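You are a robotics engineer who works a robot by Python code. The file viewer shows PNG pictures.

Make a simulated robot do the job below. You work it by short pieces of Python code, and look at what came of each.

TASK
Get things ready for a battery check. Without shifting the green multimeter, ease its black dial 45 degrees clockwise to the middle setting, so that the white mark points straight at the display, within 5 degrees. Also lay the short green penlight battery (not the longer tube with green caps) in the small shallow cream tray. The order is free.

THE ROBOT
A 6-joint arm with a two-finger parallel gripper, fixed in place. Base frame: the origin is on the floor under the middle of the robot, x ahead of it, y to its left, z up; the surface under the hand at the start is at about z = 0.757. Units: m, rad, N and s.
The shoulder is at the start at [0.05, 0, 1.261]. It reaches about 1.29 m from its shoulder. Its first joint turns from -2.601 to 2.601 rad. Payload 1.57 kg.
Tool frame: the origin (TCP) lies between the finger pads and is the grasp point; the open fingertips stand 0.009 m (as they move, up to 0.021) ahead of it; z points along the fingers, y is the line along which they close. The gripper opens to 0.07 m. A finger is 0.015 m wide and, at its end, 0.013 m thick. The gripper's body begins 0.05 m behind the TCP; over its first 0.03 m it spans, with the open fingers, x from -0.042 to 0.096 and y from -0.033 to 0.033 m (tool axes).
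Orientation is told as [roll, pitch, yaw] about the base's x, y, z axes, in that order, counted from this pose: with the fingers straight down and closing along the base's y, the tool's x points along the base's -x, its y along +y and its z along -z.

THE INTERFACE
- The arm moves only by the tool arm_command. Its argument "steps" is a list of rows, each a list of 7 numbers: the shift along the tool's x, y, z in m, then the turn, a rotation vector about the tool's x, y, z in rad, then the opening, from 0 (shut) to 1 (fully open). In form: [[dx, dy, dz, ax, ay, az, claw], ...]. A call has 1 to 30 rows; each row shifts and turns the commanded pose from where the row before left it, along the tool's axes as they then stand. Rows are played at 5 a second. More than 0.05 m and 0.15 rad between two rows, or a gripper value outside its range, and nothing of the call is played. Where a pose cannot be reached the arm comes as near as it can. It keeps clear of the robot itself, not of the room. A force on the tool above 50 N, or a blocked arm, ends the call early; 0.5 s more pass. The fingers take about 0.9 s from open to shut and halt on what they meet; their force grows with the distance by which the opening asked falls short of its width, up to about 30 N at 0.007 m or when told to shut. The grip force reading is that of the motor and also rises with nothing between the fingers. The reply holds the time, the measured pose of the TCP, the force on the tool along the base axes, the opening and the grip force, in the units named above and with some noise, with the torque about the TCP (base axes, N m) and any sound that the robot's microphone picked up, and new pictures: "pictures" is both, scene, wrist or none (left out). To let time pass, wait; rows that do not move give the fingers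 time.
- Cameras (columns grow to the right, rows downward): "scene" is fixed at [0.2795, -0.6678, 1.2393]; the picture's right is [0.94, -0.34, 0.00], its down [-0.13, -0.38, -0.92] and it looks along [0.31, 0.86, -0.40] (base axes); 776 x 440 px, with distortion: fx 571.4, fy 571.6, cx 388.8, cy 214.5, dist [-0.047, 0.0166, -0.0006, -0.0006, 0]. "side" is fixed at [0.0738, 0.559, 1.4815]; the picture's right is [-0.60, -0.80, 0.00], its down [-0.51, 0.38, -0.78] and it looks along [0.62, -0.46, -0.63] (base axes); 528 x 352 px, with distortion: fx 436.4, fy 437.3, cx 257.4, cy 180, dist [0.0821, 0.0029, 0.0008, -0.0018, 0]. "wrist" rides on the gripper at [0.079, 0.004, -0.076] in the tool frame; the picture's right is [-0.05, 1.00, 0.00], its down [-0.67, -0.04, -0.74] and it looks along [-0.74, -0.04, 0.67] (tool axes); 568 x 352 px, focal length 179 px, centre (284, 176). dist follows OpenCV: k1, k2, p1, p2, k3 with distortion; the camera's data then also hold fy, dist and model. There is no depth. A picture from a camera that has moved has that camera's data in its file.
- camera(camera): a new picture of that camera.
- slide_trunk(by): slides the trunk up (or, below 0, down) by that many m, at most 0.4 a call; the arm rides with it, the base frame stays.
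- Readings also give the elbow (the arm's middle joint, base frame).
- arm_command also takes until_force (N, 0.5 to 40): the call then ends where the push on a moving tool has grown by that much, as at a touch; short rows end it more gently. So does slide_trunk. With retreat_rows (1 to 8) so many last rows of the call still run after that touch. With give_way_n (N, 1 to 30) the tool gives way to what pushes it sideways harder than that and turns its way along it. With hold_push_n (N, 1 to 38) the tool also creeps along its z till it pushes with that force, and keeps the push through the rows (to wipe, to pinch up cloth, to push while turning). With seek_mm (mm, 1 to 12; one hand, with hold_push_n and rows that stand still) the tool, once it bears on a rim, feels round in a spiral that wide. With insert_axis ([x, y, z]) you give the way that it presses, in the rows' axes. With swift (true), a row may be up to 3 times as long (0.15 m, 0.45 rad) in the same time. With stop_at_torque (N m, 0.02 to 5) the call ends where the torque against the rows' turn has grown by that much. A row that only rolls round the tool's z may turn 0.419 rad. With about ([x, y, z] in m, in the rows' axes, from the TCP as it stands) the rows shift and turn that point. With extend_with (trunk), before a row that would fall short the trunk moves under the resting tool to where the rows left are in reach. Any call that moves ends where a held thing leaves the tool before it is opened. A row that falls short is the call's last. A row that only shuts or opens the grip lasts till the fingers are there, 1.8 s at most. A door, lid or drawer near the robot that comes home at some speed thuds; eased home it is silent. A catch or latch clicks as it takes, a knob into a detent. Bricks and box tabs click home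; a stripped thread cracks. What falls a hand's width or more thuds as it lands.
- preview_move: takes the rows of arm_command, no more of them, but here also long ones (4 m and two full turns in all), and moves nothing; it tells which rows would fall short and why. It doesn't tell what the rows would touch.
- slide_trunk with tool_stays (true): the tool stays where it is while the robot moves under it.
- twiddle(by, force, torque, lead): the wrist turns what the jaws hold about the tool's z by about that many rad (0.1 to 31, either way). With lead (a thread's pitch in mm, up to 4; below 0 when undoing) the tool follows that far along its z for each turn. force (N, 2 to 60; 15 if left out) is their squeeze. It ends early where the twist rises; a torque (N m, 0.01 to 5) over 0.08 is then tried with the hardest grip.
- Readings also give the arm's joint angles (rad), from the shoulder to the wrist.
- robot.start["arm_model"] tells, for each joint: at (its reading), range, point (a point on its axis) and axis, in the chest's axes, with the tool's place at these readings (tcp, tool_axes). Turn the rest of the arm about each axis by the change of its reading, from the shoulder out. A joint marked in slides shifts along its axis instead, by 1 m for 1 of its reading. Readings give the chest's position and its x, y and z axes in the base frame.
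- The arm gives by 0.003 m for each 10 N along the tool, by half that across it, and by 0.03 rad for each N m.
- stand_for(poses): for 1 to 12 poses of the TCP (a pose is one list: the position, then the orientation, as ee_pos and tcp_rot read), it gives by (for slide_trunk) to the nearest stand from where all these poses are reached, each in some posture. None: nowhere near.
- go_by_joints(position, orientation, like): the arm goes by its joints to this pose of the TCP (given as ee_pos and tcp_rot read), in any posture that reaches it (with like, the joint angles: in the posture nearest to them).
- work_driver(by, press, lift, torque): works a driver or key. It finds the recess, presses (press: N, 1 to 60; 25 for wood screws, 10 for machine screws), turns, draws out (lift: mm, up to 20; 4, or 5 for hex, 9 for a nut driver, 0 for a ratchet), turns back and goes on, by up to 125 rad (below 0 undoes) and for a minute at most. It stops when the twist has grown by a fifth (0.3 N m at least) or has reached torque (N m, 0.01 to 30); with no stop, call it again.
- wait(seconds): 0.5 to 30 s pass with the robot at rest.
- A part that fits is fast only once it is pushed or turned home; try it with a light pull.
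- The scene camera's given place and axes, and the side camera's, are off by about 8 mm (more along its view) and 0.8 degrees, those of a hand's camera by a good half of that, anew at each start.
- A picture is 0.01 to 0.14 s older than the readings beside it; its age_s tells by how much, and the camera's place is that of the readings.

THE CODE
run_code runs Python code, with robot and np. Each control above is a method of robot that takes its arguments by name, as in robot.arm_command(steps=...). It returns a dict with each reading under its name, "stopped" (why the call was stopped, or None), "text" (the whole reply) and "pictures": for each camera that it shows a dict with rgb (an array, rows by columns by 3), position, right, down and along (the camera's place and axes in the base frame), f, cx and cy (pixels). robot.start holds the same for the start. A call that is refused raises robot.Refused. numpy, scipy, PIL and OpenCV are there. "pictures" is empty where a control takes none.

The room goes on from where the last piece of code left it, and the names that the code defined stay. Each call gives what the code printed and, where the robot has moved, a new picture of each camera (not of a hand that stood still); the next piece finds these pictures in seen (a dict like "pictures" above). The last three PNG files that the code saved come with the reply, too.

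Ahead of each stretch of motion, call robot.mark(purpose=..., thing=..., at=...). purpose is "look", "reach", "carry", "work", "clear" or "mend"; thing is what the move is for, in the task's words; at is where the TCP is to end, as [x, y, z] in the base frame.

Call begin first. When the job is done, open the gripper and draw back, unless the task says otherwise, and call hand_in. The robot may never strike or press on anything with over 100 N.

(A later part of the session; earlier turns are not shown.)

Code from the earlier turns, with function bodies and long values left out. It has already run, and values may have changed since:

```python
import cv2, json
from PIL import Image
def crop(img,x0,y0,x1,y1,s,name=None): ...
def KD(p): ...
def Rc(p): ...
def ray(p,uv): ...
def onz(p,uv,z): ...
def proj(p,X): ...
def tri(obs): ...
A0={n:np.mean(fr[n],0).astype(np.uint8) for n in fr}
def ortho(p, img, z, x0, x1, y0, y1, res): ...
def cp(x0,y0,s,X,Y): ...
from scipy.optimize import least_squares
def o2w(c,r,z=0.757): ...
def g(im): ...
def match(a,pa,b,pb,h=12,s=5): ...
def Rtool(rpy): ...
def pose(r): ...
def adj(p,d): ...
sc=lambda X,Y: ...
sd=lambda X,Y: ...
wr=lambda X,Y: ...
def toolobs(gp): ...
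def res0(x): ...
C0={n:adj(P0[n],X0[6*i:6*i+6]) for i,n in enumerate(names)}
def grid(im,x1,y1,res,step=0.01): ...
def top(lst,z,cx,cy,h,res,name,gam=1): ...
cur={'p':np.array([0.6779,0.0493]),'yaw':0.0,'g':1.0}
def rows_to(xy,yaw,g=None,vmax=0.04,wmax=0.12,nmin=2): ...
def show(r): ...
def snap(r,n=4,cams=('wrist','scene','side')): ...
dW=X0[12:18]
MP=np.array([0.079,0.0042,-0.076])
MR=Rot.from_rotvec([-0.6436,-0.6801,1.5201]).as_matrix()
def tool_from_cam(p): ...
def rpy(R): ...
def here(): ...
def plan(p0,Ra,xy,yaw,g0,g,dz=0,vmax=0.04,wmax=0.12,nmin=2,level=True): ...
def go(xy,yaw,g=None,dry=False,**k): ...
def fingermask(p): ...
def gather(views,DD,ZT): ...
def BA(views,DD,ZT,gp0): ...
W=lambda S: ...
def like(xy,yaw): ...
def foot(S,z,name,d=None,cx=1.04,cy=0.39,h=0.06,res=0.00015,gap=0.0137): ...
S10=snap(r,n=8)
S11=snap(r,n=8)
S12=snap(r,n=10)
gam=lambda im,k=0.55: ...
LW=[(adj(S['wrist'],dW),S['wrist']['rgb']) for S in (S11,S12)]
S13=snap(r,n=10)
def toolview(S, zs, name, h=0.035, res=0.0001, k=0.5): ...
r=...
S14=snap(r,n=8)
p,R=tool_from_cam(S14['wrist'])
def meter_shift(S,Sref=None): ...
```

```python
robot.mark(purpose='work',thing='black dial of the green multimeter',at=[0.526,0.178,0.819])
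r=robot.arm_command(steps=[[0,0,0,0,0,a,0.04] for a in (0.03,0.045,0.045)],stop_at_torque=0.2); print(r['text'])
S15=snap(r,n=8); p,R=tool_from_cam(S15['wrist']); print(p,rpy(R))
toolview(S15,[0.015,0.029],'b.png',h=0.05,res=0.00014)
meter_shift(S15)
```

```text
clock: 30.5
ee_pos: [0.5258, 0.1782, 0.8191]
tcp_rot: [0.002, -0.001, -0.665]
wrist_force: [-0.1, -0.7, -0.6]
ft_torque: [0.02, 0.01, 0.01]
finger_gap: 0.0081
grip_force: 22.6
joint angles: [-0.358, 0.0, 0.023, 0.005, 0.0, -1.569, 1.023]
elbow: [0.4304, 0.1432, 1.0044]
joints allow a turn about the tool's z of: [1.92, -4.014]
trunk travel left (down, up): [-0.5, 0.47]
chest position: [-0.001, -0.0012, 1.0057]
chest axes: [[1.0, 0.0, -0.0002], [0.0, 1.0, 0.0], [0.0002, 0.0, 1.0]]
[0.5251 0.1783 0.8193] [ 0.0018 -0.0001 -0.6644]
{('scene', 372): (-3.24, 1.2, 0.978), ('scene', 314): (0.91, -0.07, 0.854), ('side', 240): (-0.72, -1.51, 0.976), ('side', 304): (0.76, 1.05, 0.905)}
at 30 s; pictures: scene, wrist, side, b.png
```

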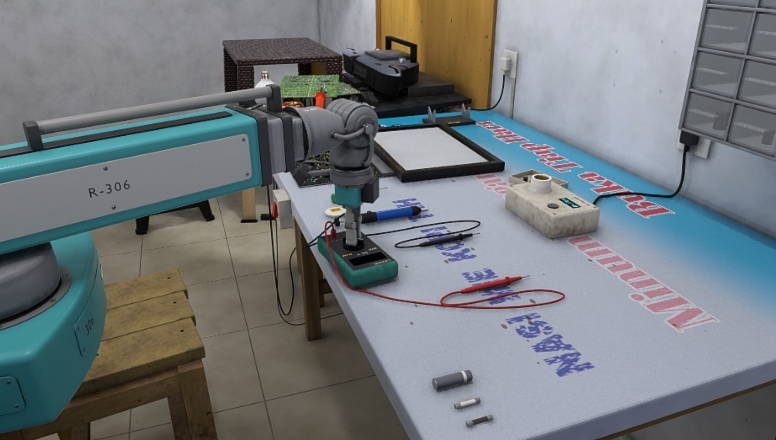

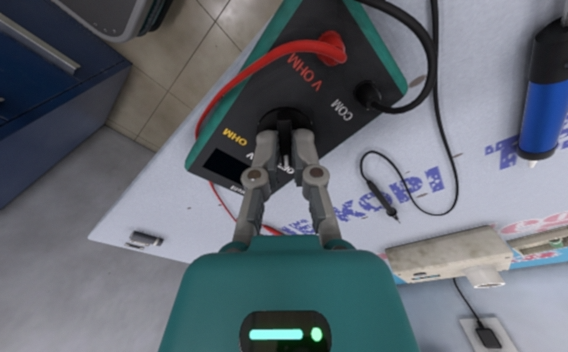

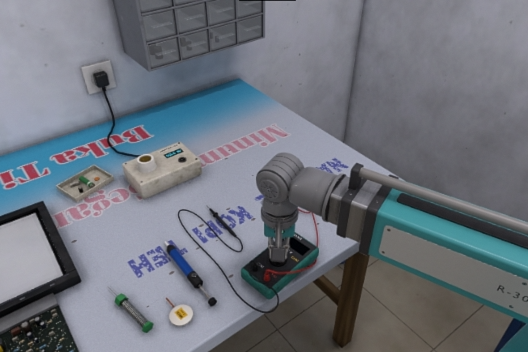

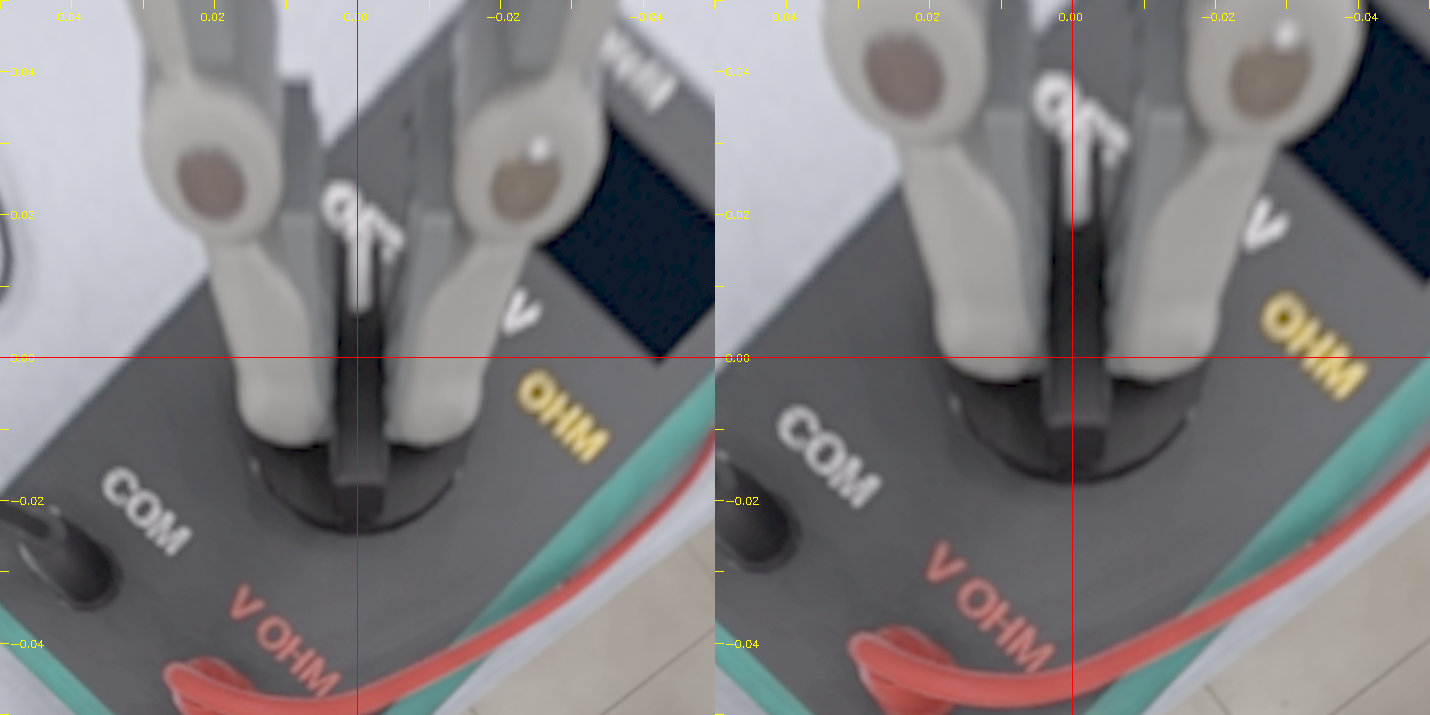

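```python
DC=np.array([0.527,0.178])
def meter_pose(S,verbose=True):
    # rigid move of the meter's face against the start picture (scene camera), about the dial's centre
    c=C0['scene']; zf=0.7905; ax=np.radians(-75.6); e1=np.array([np.cos(ax),np.sin(ax)]); e2=np.array([-e1[1],e1[0]])
    uu,vv=np.meshgrid(np.arange(0.024,0.076,0.001),np.arange(-0.034,0.0345,0.001))
    u2,v2=np.meshgrid(np.arange(-0.055,0.024,0.001),np.arange(-0.034,-0.024,0.001))
    uv=np.c_[uu.ravel(),vv.ravel()]
    Q=uv[:,:1]*e1+uv[:,1:]*e2
    def samp(img,x):
        a=x[2]; Rz=np.array([[np.cos(a),-np.sin(a)],[np.sin(a),np.cos(a)]]); P=Q@Rz.T+DC+x[:2]
        px=proj(c,np.c_[P,np.full(len(P),zf)])
        from scipy.ndimage import map_coordinates
        v=map_coordinates(img,[px[:,1],px[:,0]],order=3,prefilter=False); return (v-v.mean())/v.std()
    f=lambda im:cv2.GaussianBlur(cv2.cvtColor(im,cv2.COLOR_RGB2GRAY).astype(float),(0,0),0.6)**0.6
    a=samp(f(A0['scene']),np.zeros(3)); B=f(S['scene']['rgb'])
    best=min((least_squares(lambda x:samp(B,x)-a,[0,0,a0],x_scale=[.001,.001,.02],diff_step=None) for a0 in (0,-0.05,-0.1,0.05)),key=lambda s:s.cost)
    if verbose: print('meter: dx,dy mm',(best.x[:2]*1000).round(2),'yaw deg',round(np.degrees(best.x[2]),2),'rms',round(float(np.sqrt(2*best.cost/len(a))),3))
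    return best.x
for S in (S10,S13,S14,S15): meter_pose(S)
```

```text
meter: dx,dy mm [-0.03  0.04] yaw deg 0.01 rms 0.022
meter: dx,dy mm [-0.11  0.19] yaw deg -0.22 rms 0.116
meter: dx,dy mm [0.42 1.18] yaw deg -0.07 rms 0.129
meter: dx,dy mm [-0.35  0.83] yaw deg -5.7 rms 0.119
at 30 s; pictures: none, as the robot has not moved
```

```python
robot.mark(purpose='mend',thing='green multimeter',at=[0.526,0.178,0.819])
r=robot.arm_command(steps=[[0,0,0,0,0,-a,0.04] for a in (0.04,0.05,0.035)],stop_at_torque=0.2); print(r['text'])
S16=snap(r,n=8); p,R=tool_from_cam(S16['wrist']); print(p,rpy(R))
toolview(S16,[0.015,0.029],'b.png',h=0.05,res=0.00014)
meter_shift(S16); meter_pose(S16)
```

```text
clock: 31.3
ee_pos: [0.526, 0.1777, 0.8177]
tcp_rot: [0.001, 0.001, -0.542]
wrist_force: [-0.2, 0.2, -1.1]
ft_torque: [0.04, 0.0, 0.01]
finger_gap: 0.0081
grip_force: 22.9
joint angles: [-0.356, 0.0, 0.023, 0.005, 0.002, -1.569, 0.899]
elbow: [0.4327, 0.145, 1.005]
joints allow a turn about the tool's z of: [2.094, -3.84]
trunk travel left (down, up): [-0.5, 0.47]
chest position: [-0.001, -0.0011, 1.0057]
chest axes: [[1.0, 0.0, -0.0003], [0.0, 1.0, -0.0001], [0.0003, 0.0001, 1.0]]
[0.5271 0.179  0.8202] [ 0.0027  0.0021 -0.5416]
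{('scene', 372): (0.45, -0.37, 0.986), ('scene', 314): (0.08, -0.21, 0.948), ('side', 240): (-0.11, -0.5, 0.985), ('side', 304): (-0.55, -0.57, 0.965)}
meter: dx,dy mm [0.94 1.12] yaw deg -0.24 rms 0.125
at 31 s; pictures: scene, wrist, side, b.png
```

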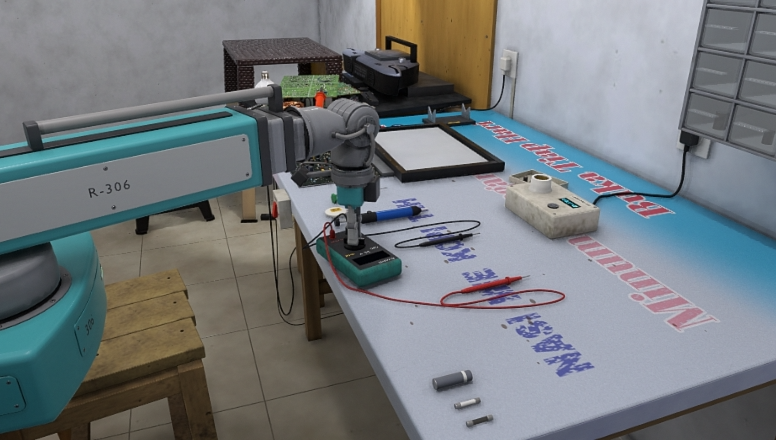

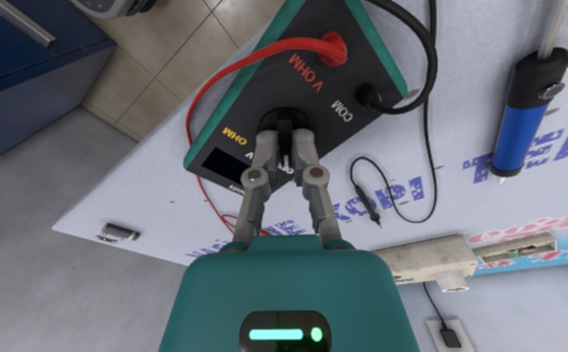

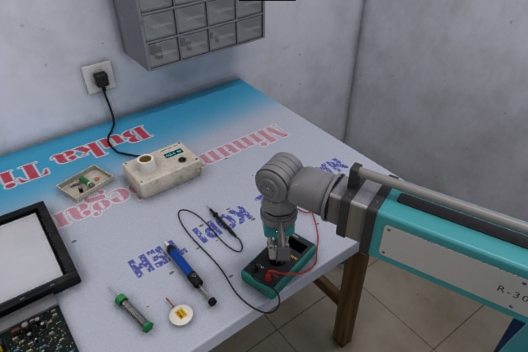

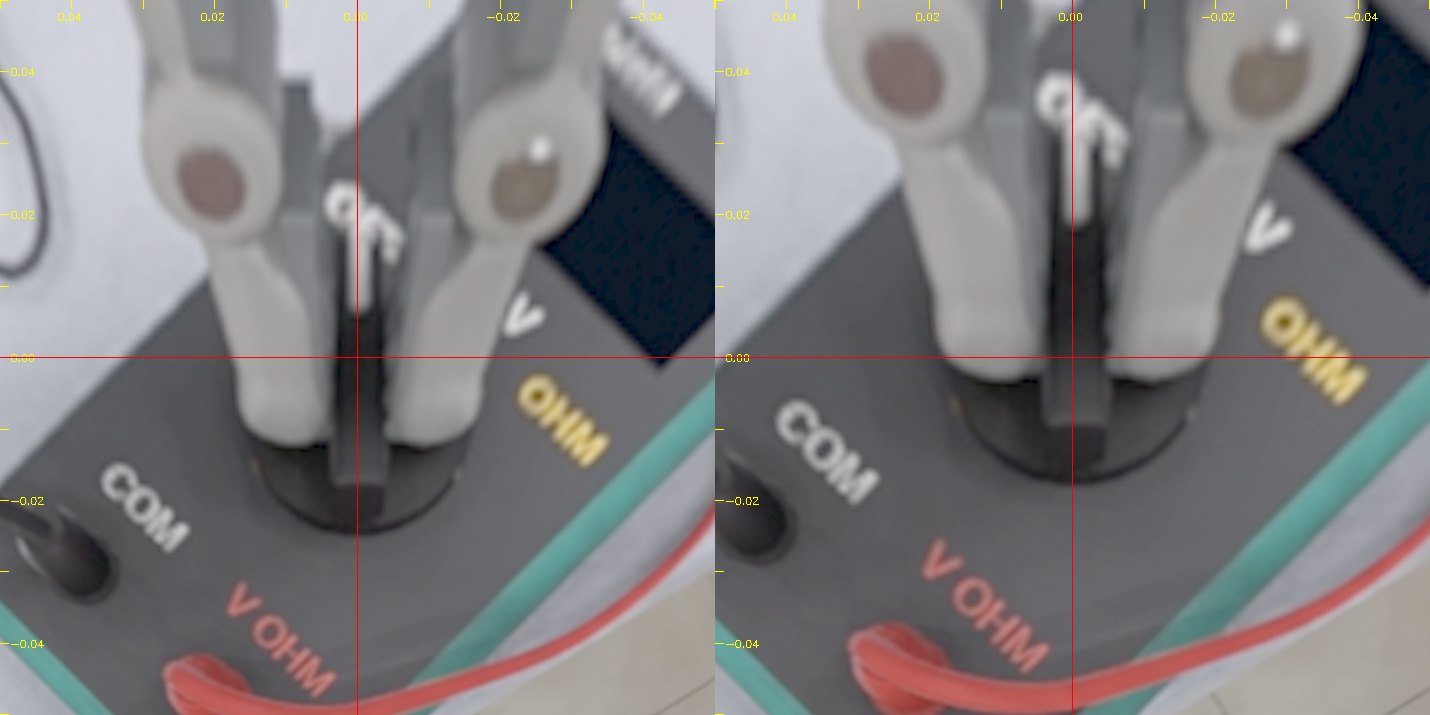

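```python
robot.mark(purpose='work',thing='black dial of the green multimeter',at=[0.526,0.178,0.817])
r=robot.slide_trunk(by=-0.0045,until_force=11); print(r['text'])
S17=snap(r,n=8); p,R=tool_from_cam(S17['wrist']); print(p,rpy(R))
toolview(S17,[0.015,0.029],'b.png',h=0.05,res=0.00014)
meter_shift(S17); meter_pose(S17)
```

```text
clock: 32.2
ee_pos: [0.526, 0.1763, 0.8166]
tcp_rot: [0.001, 0.0, -0.542]
wrist_force: [-0.5, 0.8, 0.4]
ft_torque: [0.04, -0.02, 0.03]
finger_gap: 0.0081
grip_force: 22.5
joint angles: [-0.358, 0.0, 0.023, 0.005, 0.002, -1.569, 0.901]
elbow: [0.4332, 0.1407, 1.0028]
trunk travel left (down, up): [-0.499, 0.471]
chest position: [-0.0008, -0.0005, 1.004]
chest axes: [[1.0, 0.0, 0.0], [0.0, 1.0, 0.0], [0.0, 0.0, 1.0]]
stopped: the force on the tool changed by as much as was asked; the commanded pose is now the measured one
[0.5253 0.1788 0.8185] [ 0.0028  0.0004 -0.5408]
{('scene', 372): (0.45, -0.33, 0.986), ('scene', 314): (-0.15, -0.16, 0.951), ('side', 240): (0.12, -0.4, 0.985), ('side', 304): (-0.36, -0.57, 0.965)}
meter: dx,dy mm [0.83 0.82] yaw deg -0.11 rms 0.131
at 32 s; pictures: scene, wrist, side, b.png
```

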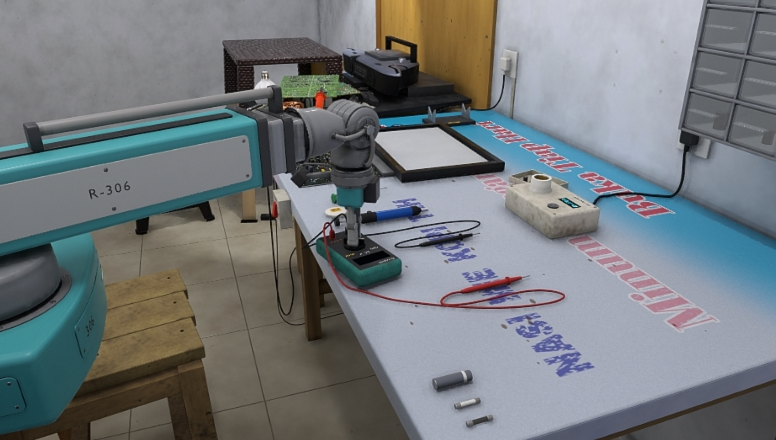

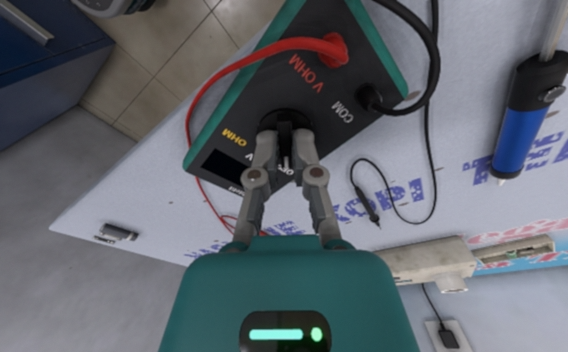

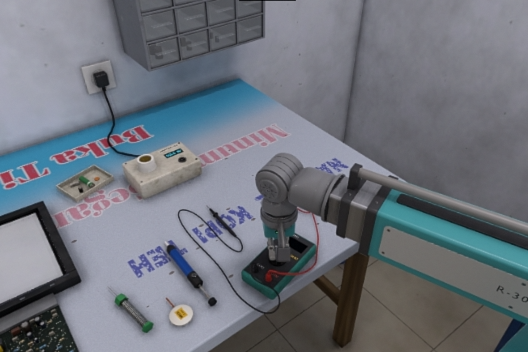

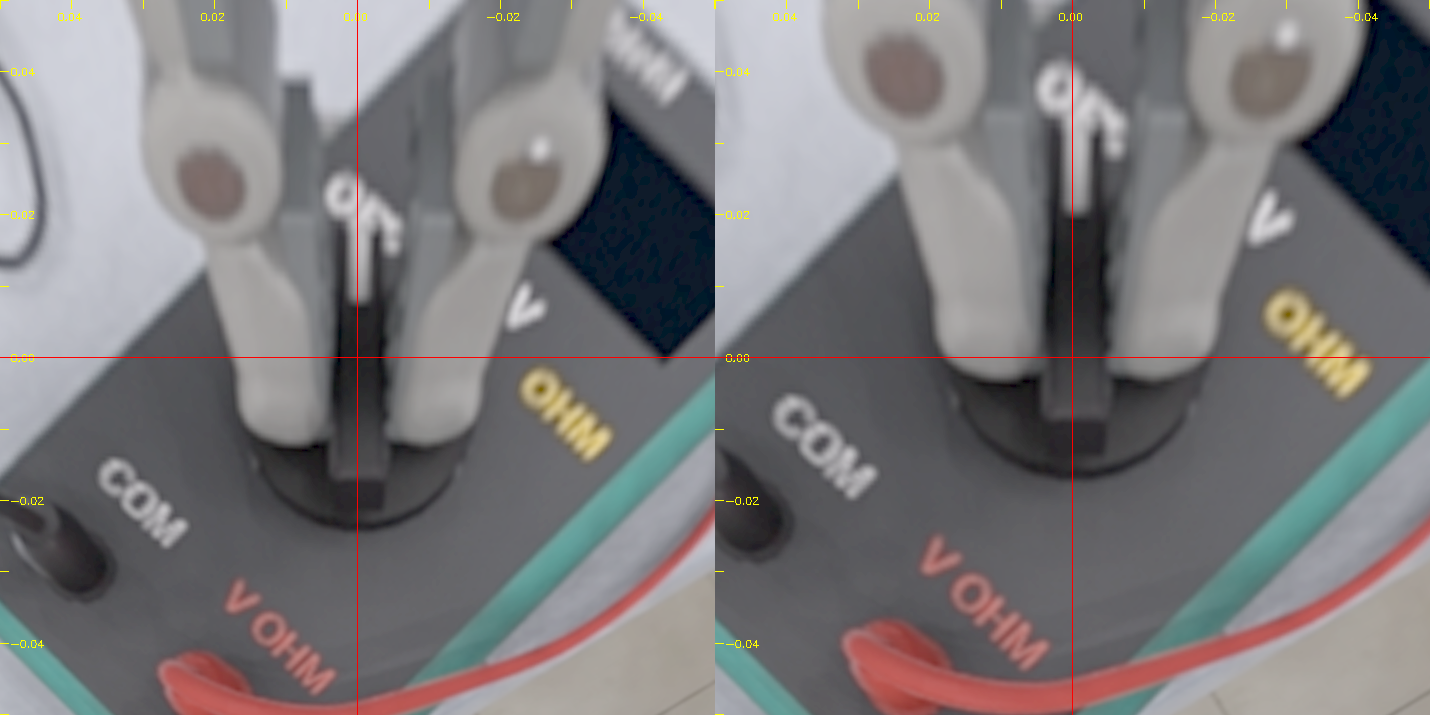

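```python
try:
    r=robot.slide_trunk(by=-0.001); print(r['text'])
except robot.Refused as e: print('refused',e)
S18=snap(r,n=6); p,R=tool_from_cam(S18['wrist']); print(p,rpy(R))
toolview(S18,[0.015,0.029],'b.png',h=0.05,res=0.00014)
meter_pose(S18)
```

```text
clock: 32.8
ee_pos: [0.5264, 0.1764, 0.8161]
tcp_rot: [0.001, 0.001, -0.542]
wrist_force: [0.9, 0.0, -0.2]
ft_torque: [0.02, 0.04, 0.02]
finger_gap: 0.0081
grip_force: 22.9
joint angles: [-0.356, 0.0, 0.023, 0.005, 0.002, -1.569, 0.899]
elbow: [0.4347, 0.1429, 1.0034]
trunk travel left (down, up): [-0.498, 0.472]
chest position: [-0.0006, -0.0004, 1.0037]
chest axes: [[1.0, 0.0, -0.0002], [0.0, 1.0, -0.0001], [0.0002, 0.0001, 1.0]]
[0.5256 0.1789 0.818 ] [ 0.0028  0.0009 -0.5409]
meter: dx,dy mm [0.77 0.19] yaw deg -0.22 rms 0.11
at 33 s; pictures: scene, wrist, side, b.png
```

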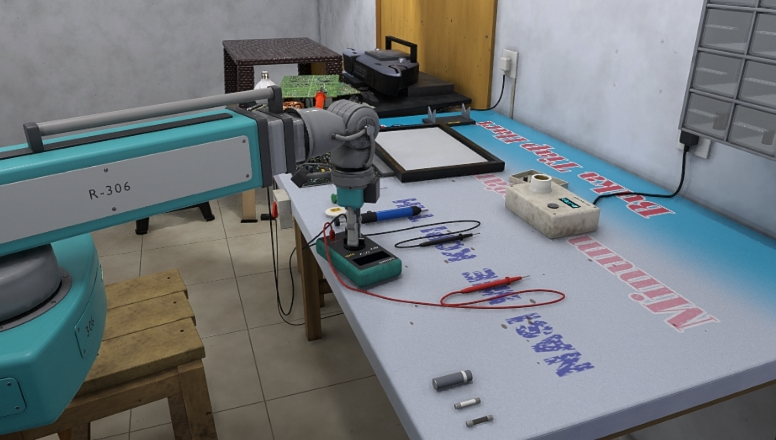

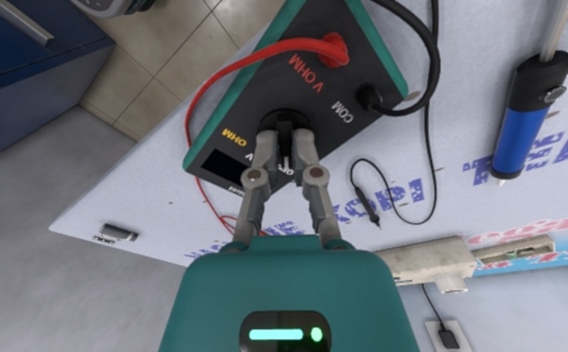

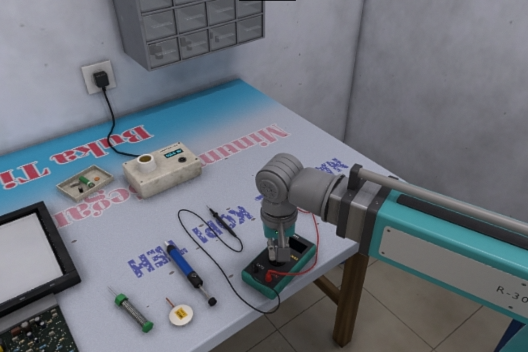

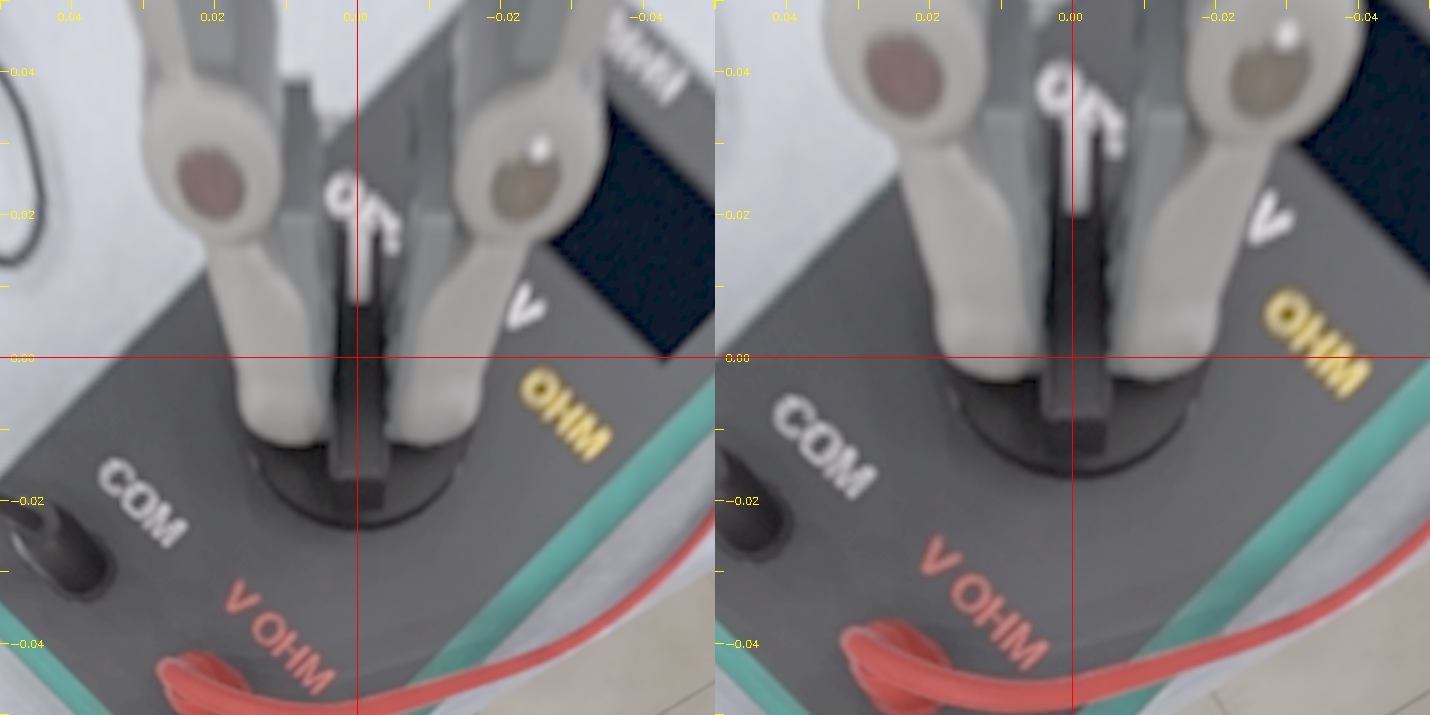

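```python
r=robot.slide_trunk(by=-0.001); print(r['text'])
S19=snap(r,n=6); p,R=tool_from_cam(S19['wrist']); print(p,rpy(R))
toolview(S19,[0.015,0.029],'b.png',h=0.05,res=0.00014)
meter_pose(S19)
```

```text
clock: 33.2
ee_pos: [0.5262, 0.1782, 0.8161]
tcp_rot: [0.003, -0.002, -0.543]
wrist_force: [1.0, -0.1, 13.4]
ft_torque: [0.05, 0.01, 0.03]
finger_gap: 0.0081
grip_force: 22.8
joint angles: [-0.358, 0.0, 0.023, 0.005, 0.002, -1.567, 0.901]
elbow: [0.4325, 0.1437, 1.0022]
trunk travel left (down, up): [-0.497, 0.473]
chest position: [-0.0, -0.0004, 1.0021]
chest axes: [[1.0, 0.0, 0.0008], [0.0, 1.0, 0.0002], [-0.0008, -0.0002, 1.0]]
[0.5275 0.18   0.8168] [ 0.0034 -0.0006 -0.5383]
meter: dx,dy mm [-0.07 -0.88] yaw deg 0.32 rms 0.123
at 33 s; pictures: scene, wrist, side, b.png
```

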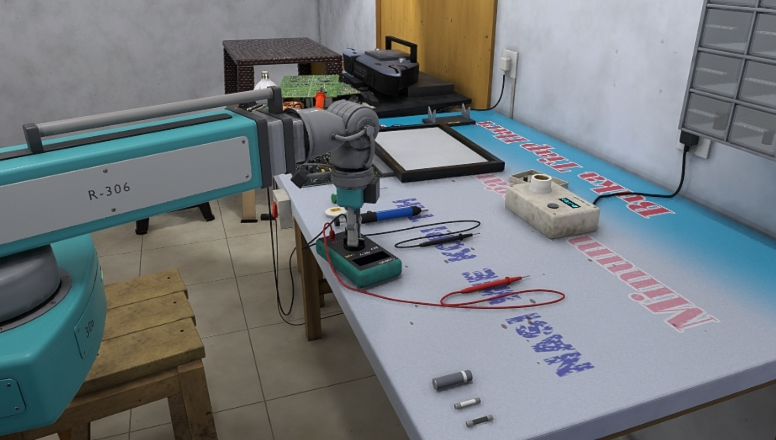

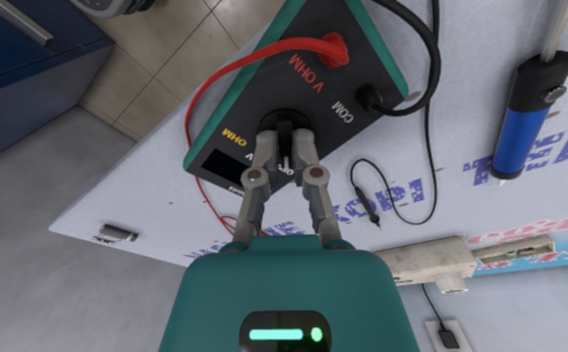

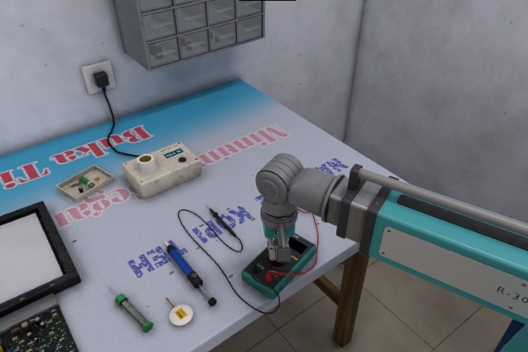

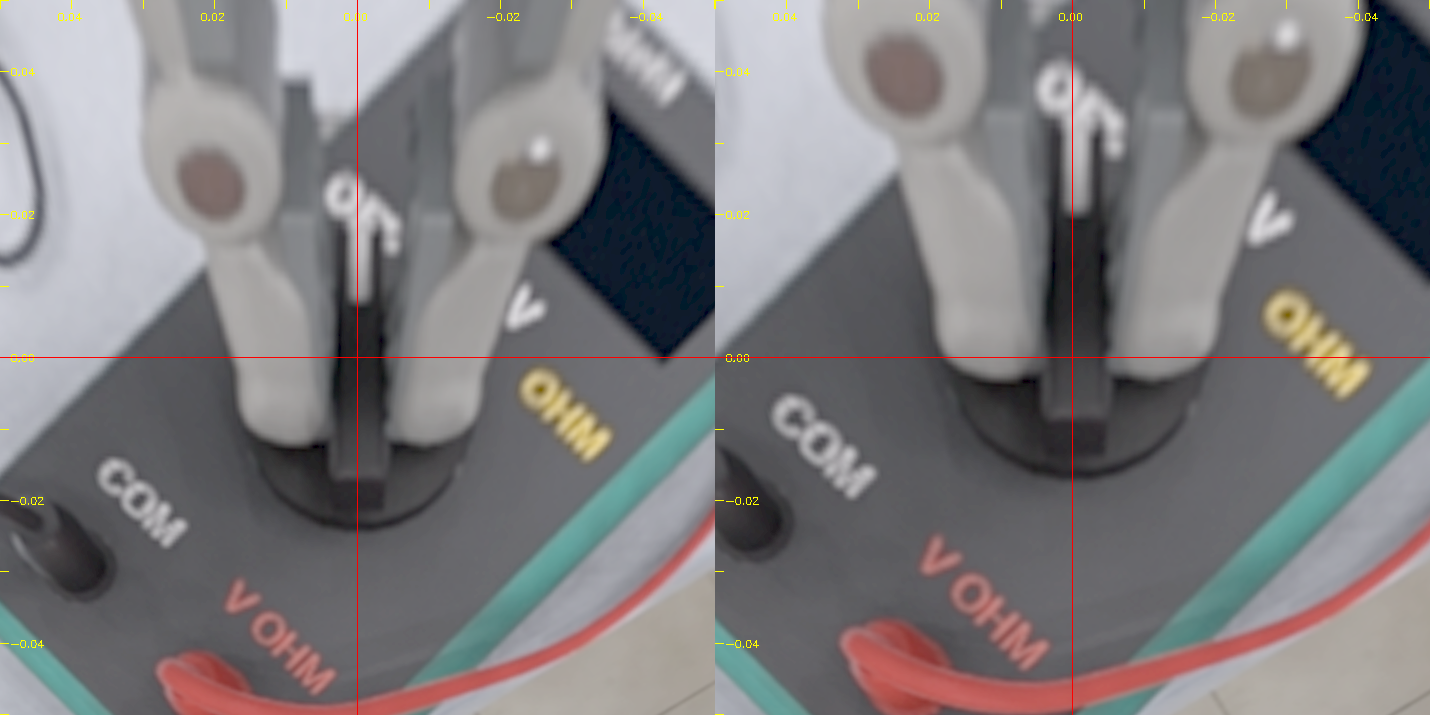

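```python
r=robot.arm_command(steps=[[0,0,0,0,0,a,0.04] for a in (0.025,0.04,0.04)],stop_at_torque=0.35); print(r['text'])
S20=snap(r,n=6); p,R=tool_from_cam(S20['wrist']); print(p,rpy(R))
toolview(S20,[0.015,0.029],'b.png',h=0.05,res=0.00014)
meter_pose(S20)
```

```text
clock: 34.1
ee_pos: [0.5261, 0.1783, 0.816]
tcp_rot: [0.005, -0.004, -0.644]
wrist_force: [0.0, 0.0, 7.7]
ft_torque: [-0.01, -0.01, 0.01]
finger_gap: 0.0081
grip_force: 22.1
joint angles: [-0.358, 0.0, 0.023, 0.005, 0.0, -1.566, 1.002]
elbow: [0.4357, 0.144, 1.0004]
joints allow a turn about the tool's z of: [1.92, -4.014]
trunk travel left (down, up): [-0.497, 0.473]
chest position: [0.0004, -0.0004, 1.0022]
chest axes: [[1.0, 0.0, 0.0004], [0.0, 1.0, 0.0001], [-0.0004, -0.0001, 1.0]]
[0.527  0.1783 0.8161] [ 0.0074 -0.0017 -0.6413]
meter: dx,dy mm [-0.03 -0.45] yaw deg 0.41 rms 0.117
at 34 s; pictures: scene, wrist, side, b.png
```

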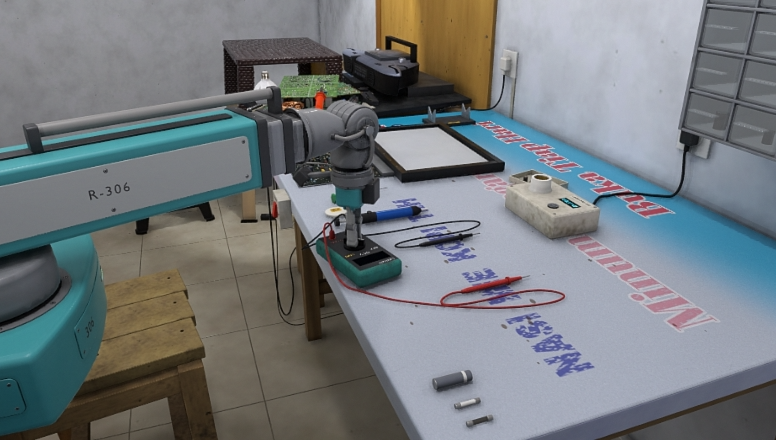

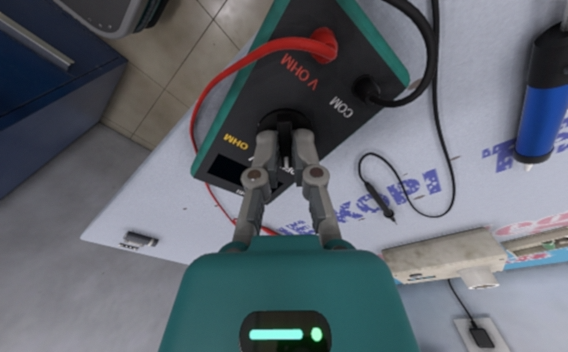

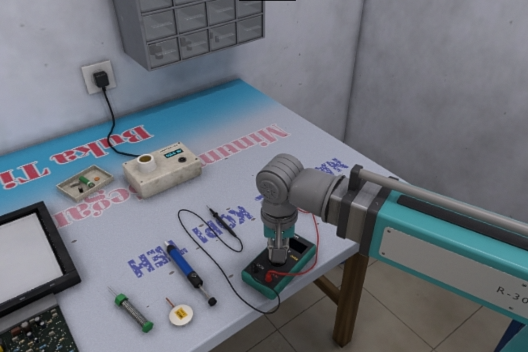

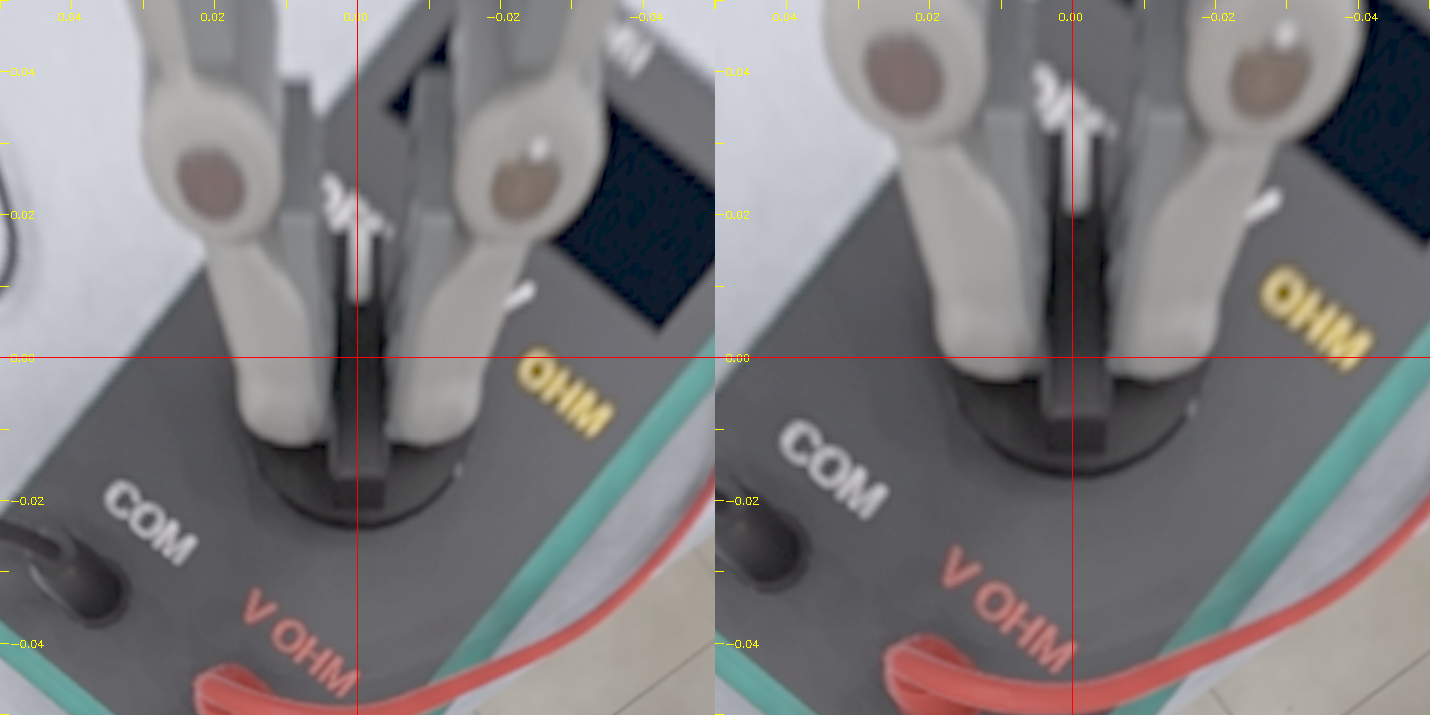

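```python
r=robot.arm_command(steps=[[0,0,0,0,0,a,0.04] for a in (0.04,0.06,0.06,0.06,0.04)],stop_at_torque=0.35); print(r['text'])
S21=snap(r,n=6); p,R=tool_from_cam(S21['wrist']); print(p,rpy(R))
toolview(S21,[0.015,0.029],'b.png',h=0.05,res=0.00014)
meter_pose(S21)
```

```text
clock: 35.4
ee_pos: [0.5264, 0.1783, 0.816]
tcp_rot: [0.003, 0.004, -0.904]
wrist_force: [1.2, -0.7, 5.8]
ft_torque: [-0.07, -0.06, 0.05]
finger_gap: 0.0081
grip_force: 21.8
joint angles: [-0.356, 0.0, 0.023, 0.007, 0.003, -1.571, 1.26]
elbow: [0.433, 0.1408, 1.0039]
joints allow a turn about the tool's z of: [1.745, -4.189]
trunk travel left (down, up): [-0.497, 0.473]
chest position: [0.0005, -0.0003, 1.0023]
chest axes: [[1.0, 0.0, 0.0002], [0.0, 1.0, 0.0001], [-0.0002, -0.0001, 1.0]]
[0.5269 0.1799 0.8159] [ 0.0019  0.0037 -0.9018]
meter: dx,dy mm [ 0.53 -0.64] yaw deg -0.59 rms 0.126
at 35 s; pictures: scene, wrist, side, b.png
```

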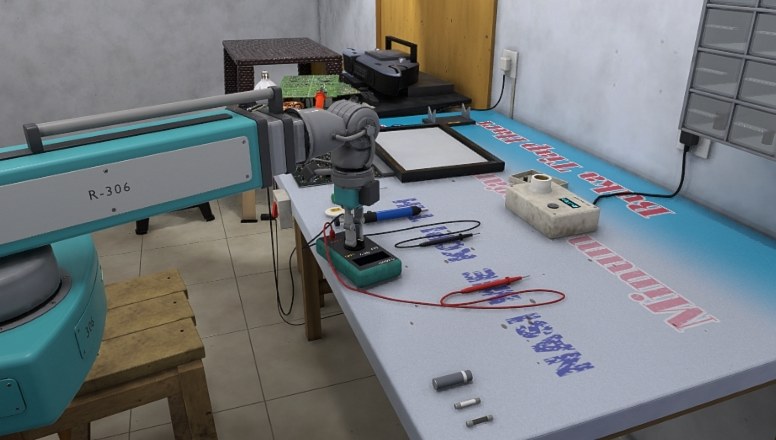

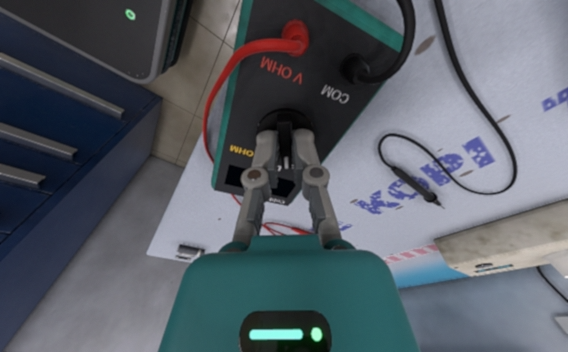

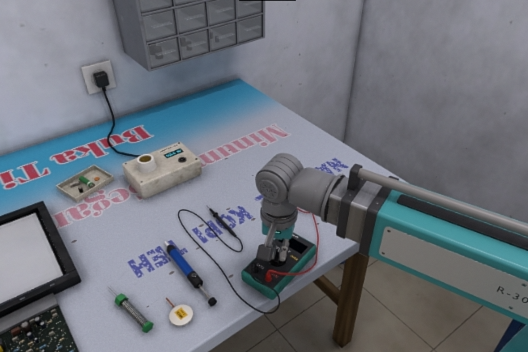

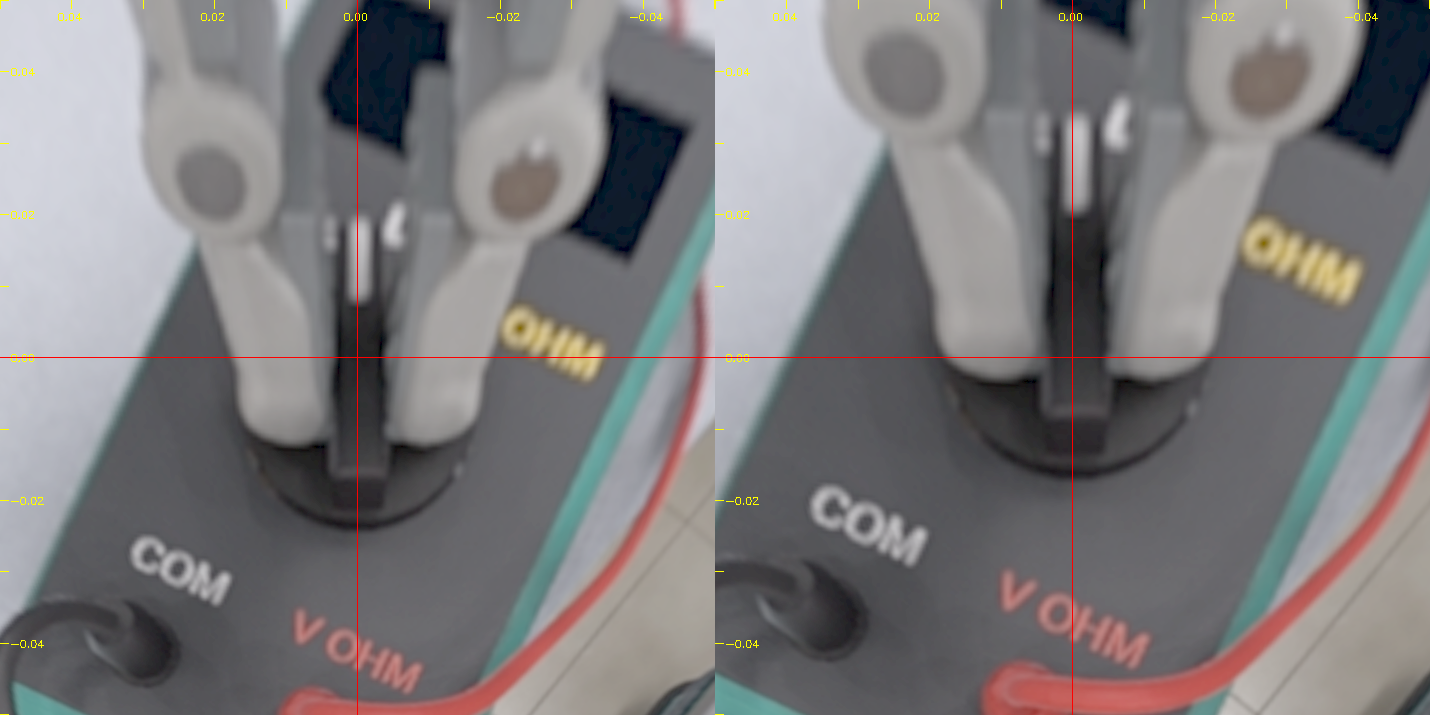

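```python
r=robot.arm_command(steps=[[0,0,0,0,0,a,0.04] for a in (0.04,0.06,0.065,0.065,0.065,0.06,0.045,0.027)],stop_at_torque=0.35); print(r['text'])
S22=snap(r,n=8); p,R=tool_from_cam(S22['wrist']); print(p,rpy(R))
toolview(S22,[0.015,0.027],'b.png',h=0.06,res=0.00016)
meter_pose(S22)
```

```text
clock: 37.3
ee_pos: [0.5264, 0.1784, 0.816]
tcp_rot: [0.003, -0.003, -1.329]
wrist_force: [0.5, -0.1, 6.0]
ft_torque: [-0.04, -0.05, -0.01]
finger_gap: 0.0081
grip_force: 22.7
joint angles: [-0.358, 0.0, 0.023, 0.007, -0.002, -1.569, 1.689]
elbow: [0.433, 0.1408, 1.0039]
joints allow a turn about the tool's z of: [1.222, -4.712]
trunk travel left (down, up): [-0.497, 0.473]
chest position: [0.0005, -0.0004, 1.0023]
chest axes: [[1.0, 0.0, 0.0002], [0.0, 1.0, 0.0001], [-0.0002, -0.0001, 1.0]]
heard: click
[0.5266 0.1799 0.8163] [ 0.0032  0.0015 -1.3288]
meter: dx,dy mm [22.69  0.2 ] yaw deg -12.11 rms 1.288
at 37 s; pictures: scene, wrist, side, b.png
```

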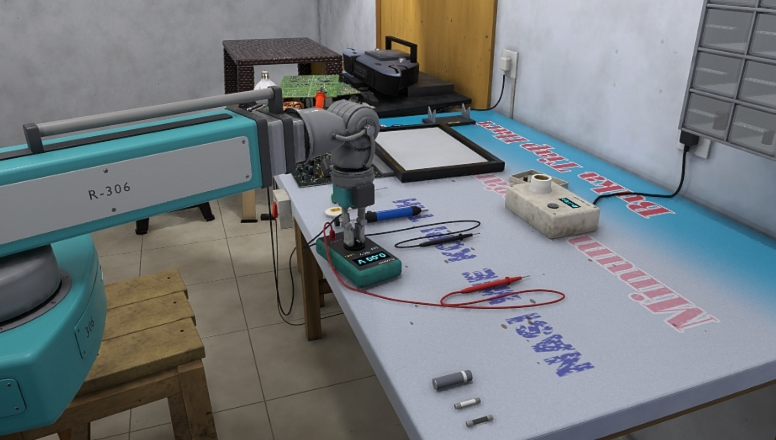

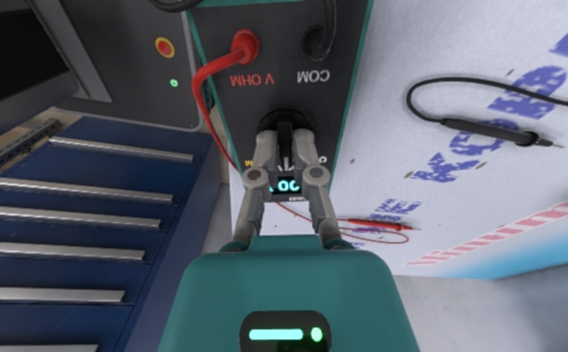

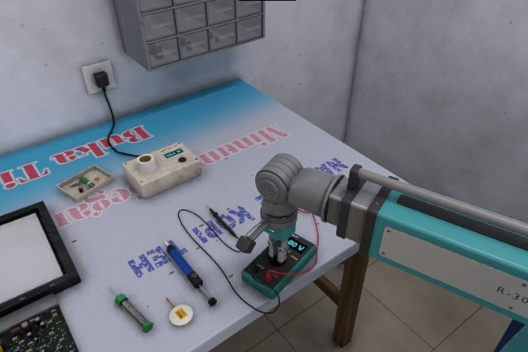

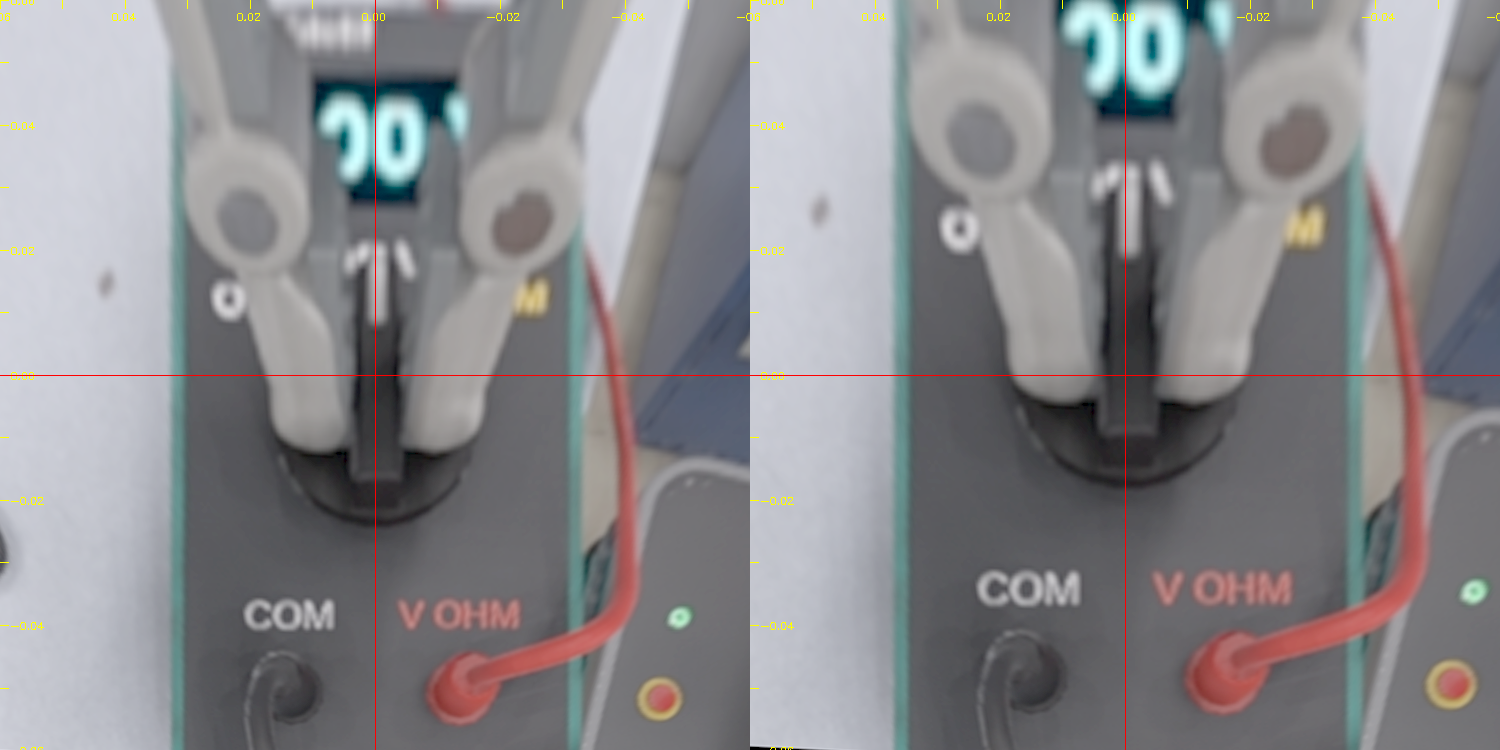

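```python
robot.mark(purpose='clear',thing='black dial of the green multimeter',at=[0.526,0.178,0.916])
r=robot.arm_command(steps=[[0,0,0,0,0,0,0.17],[0,0,0,0,0,0,0.32],[0,0,0,0,0,0,0.36]]); show(r); cur['g']=0.36
assert r['finger_gap']>0.02
r=robot.slide_trunk(by=0.1); show(r)
S23=snap(r,n=8); p,R=tool_from_cam(S23['wrist']); print(p,rpy(R))
meter_shift(S23)
LW=[(adj(S['wrist'],dW),S['wrist']['rgb']) for S in (S11,S23)]
top(LW,0.803,0.527,0.1775,0.075,0.0002,'a.png',0.6)
Image.fromarray(np.hstack([gam(crop(A0['scene'],305,205,415,300,7),.7),gam(crop(S23['scene']['rgb'],305,205,415,300,7),.7)])).save('b.png')
Image.fromarray(np.hstack([crop(A0['side'],45,155,125,215,9),crop(S23['side']['rgb'],45,155,125,215,9)])).save('c.png')
```

```text
None {'clock': 39.6, 'ee_pos': [0.5264, 0.1785, 0.8158], 'tcp_rot': [0.006, -0.001, -1.333], 'wrist_force': [0.6, -0.1, -0.2], 'ft_torque': [0.0, 0.02, 0.0], 'finger_gap': 0.0245, 'grip_force': 0.0, 'chest position': [-0.0001, -0.0007, 1.0034]}
None {'clock': 41.3, 'ee_pos': [0.5266, 0.1789, 0.9149], 'tcp_rot': [0.004, -0.001, -1.333], 'wrist_force': [-0.1, -0.3, -0.1], 'ft_torque': [0.02, 0.01, 0.01], 'finger_gap': 0.0245, 'grip_force': 0.0, 'chest position': [-0.0005, 0.0001, 1.1014]}
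[0.5276 0.1798 0.9158] [ 0.0053 -0.0019 -1.3326]
{('scene', 372): (0.72, 0.23, 0.898), ('scene', 314): (-0.1, 0.11, 0.955), ('side', 240): (0.07, 0.09, 0.996), ('side', 304): (-0.3, -0.29, 0.953)}
at 41 s; pictures: scene, wrist, side, a.png, b.png, c.png
```

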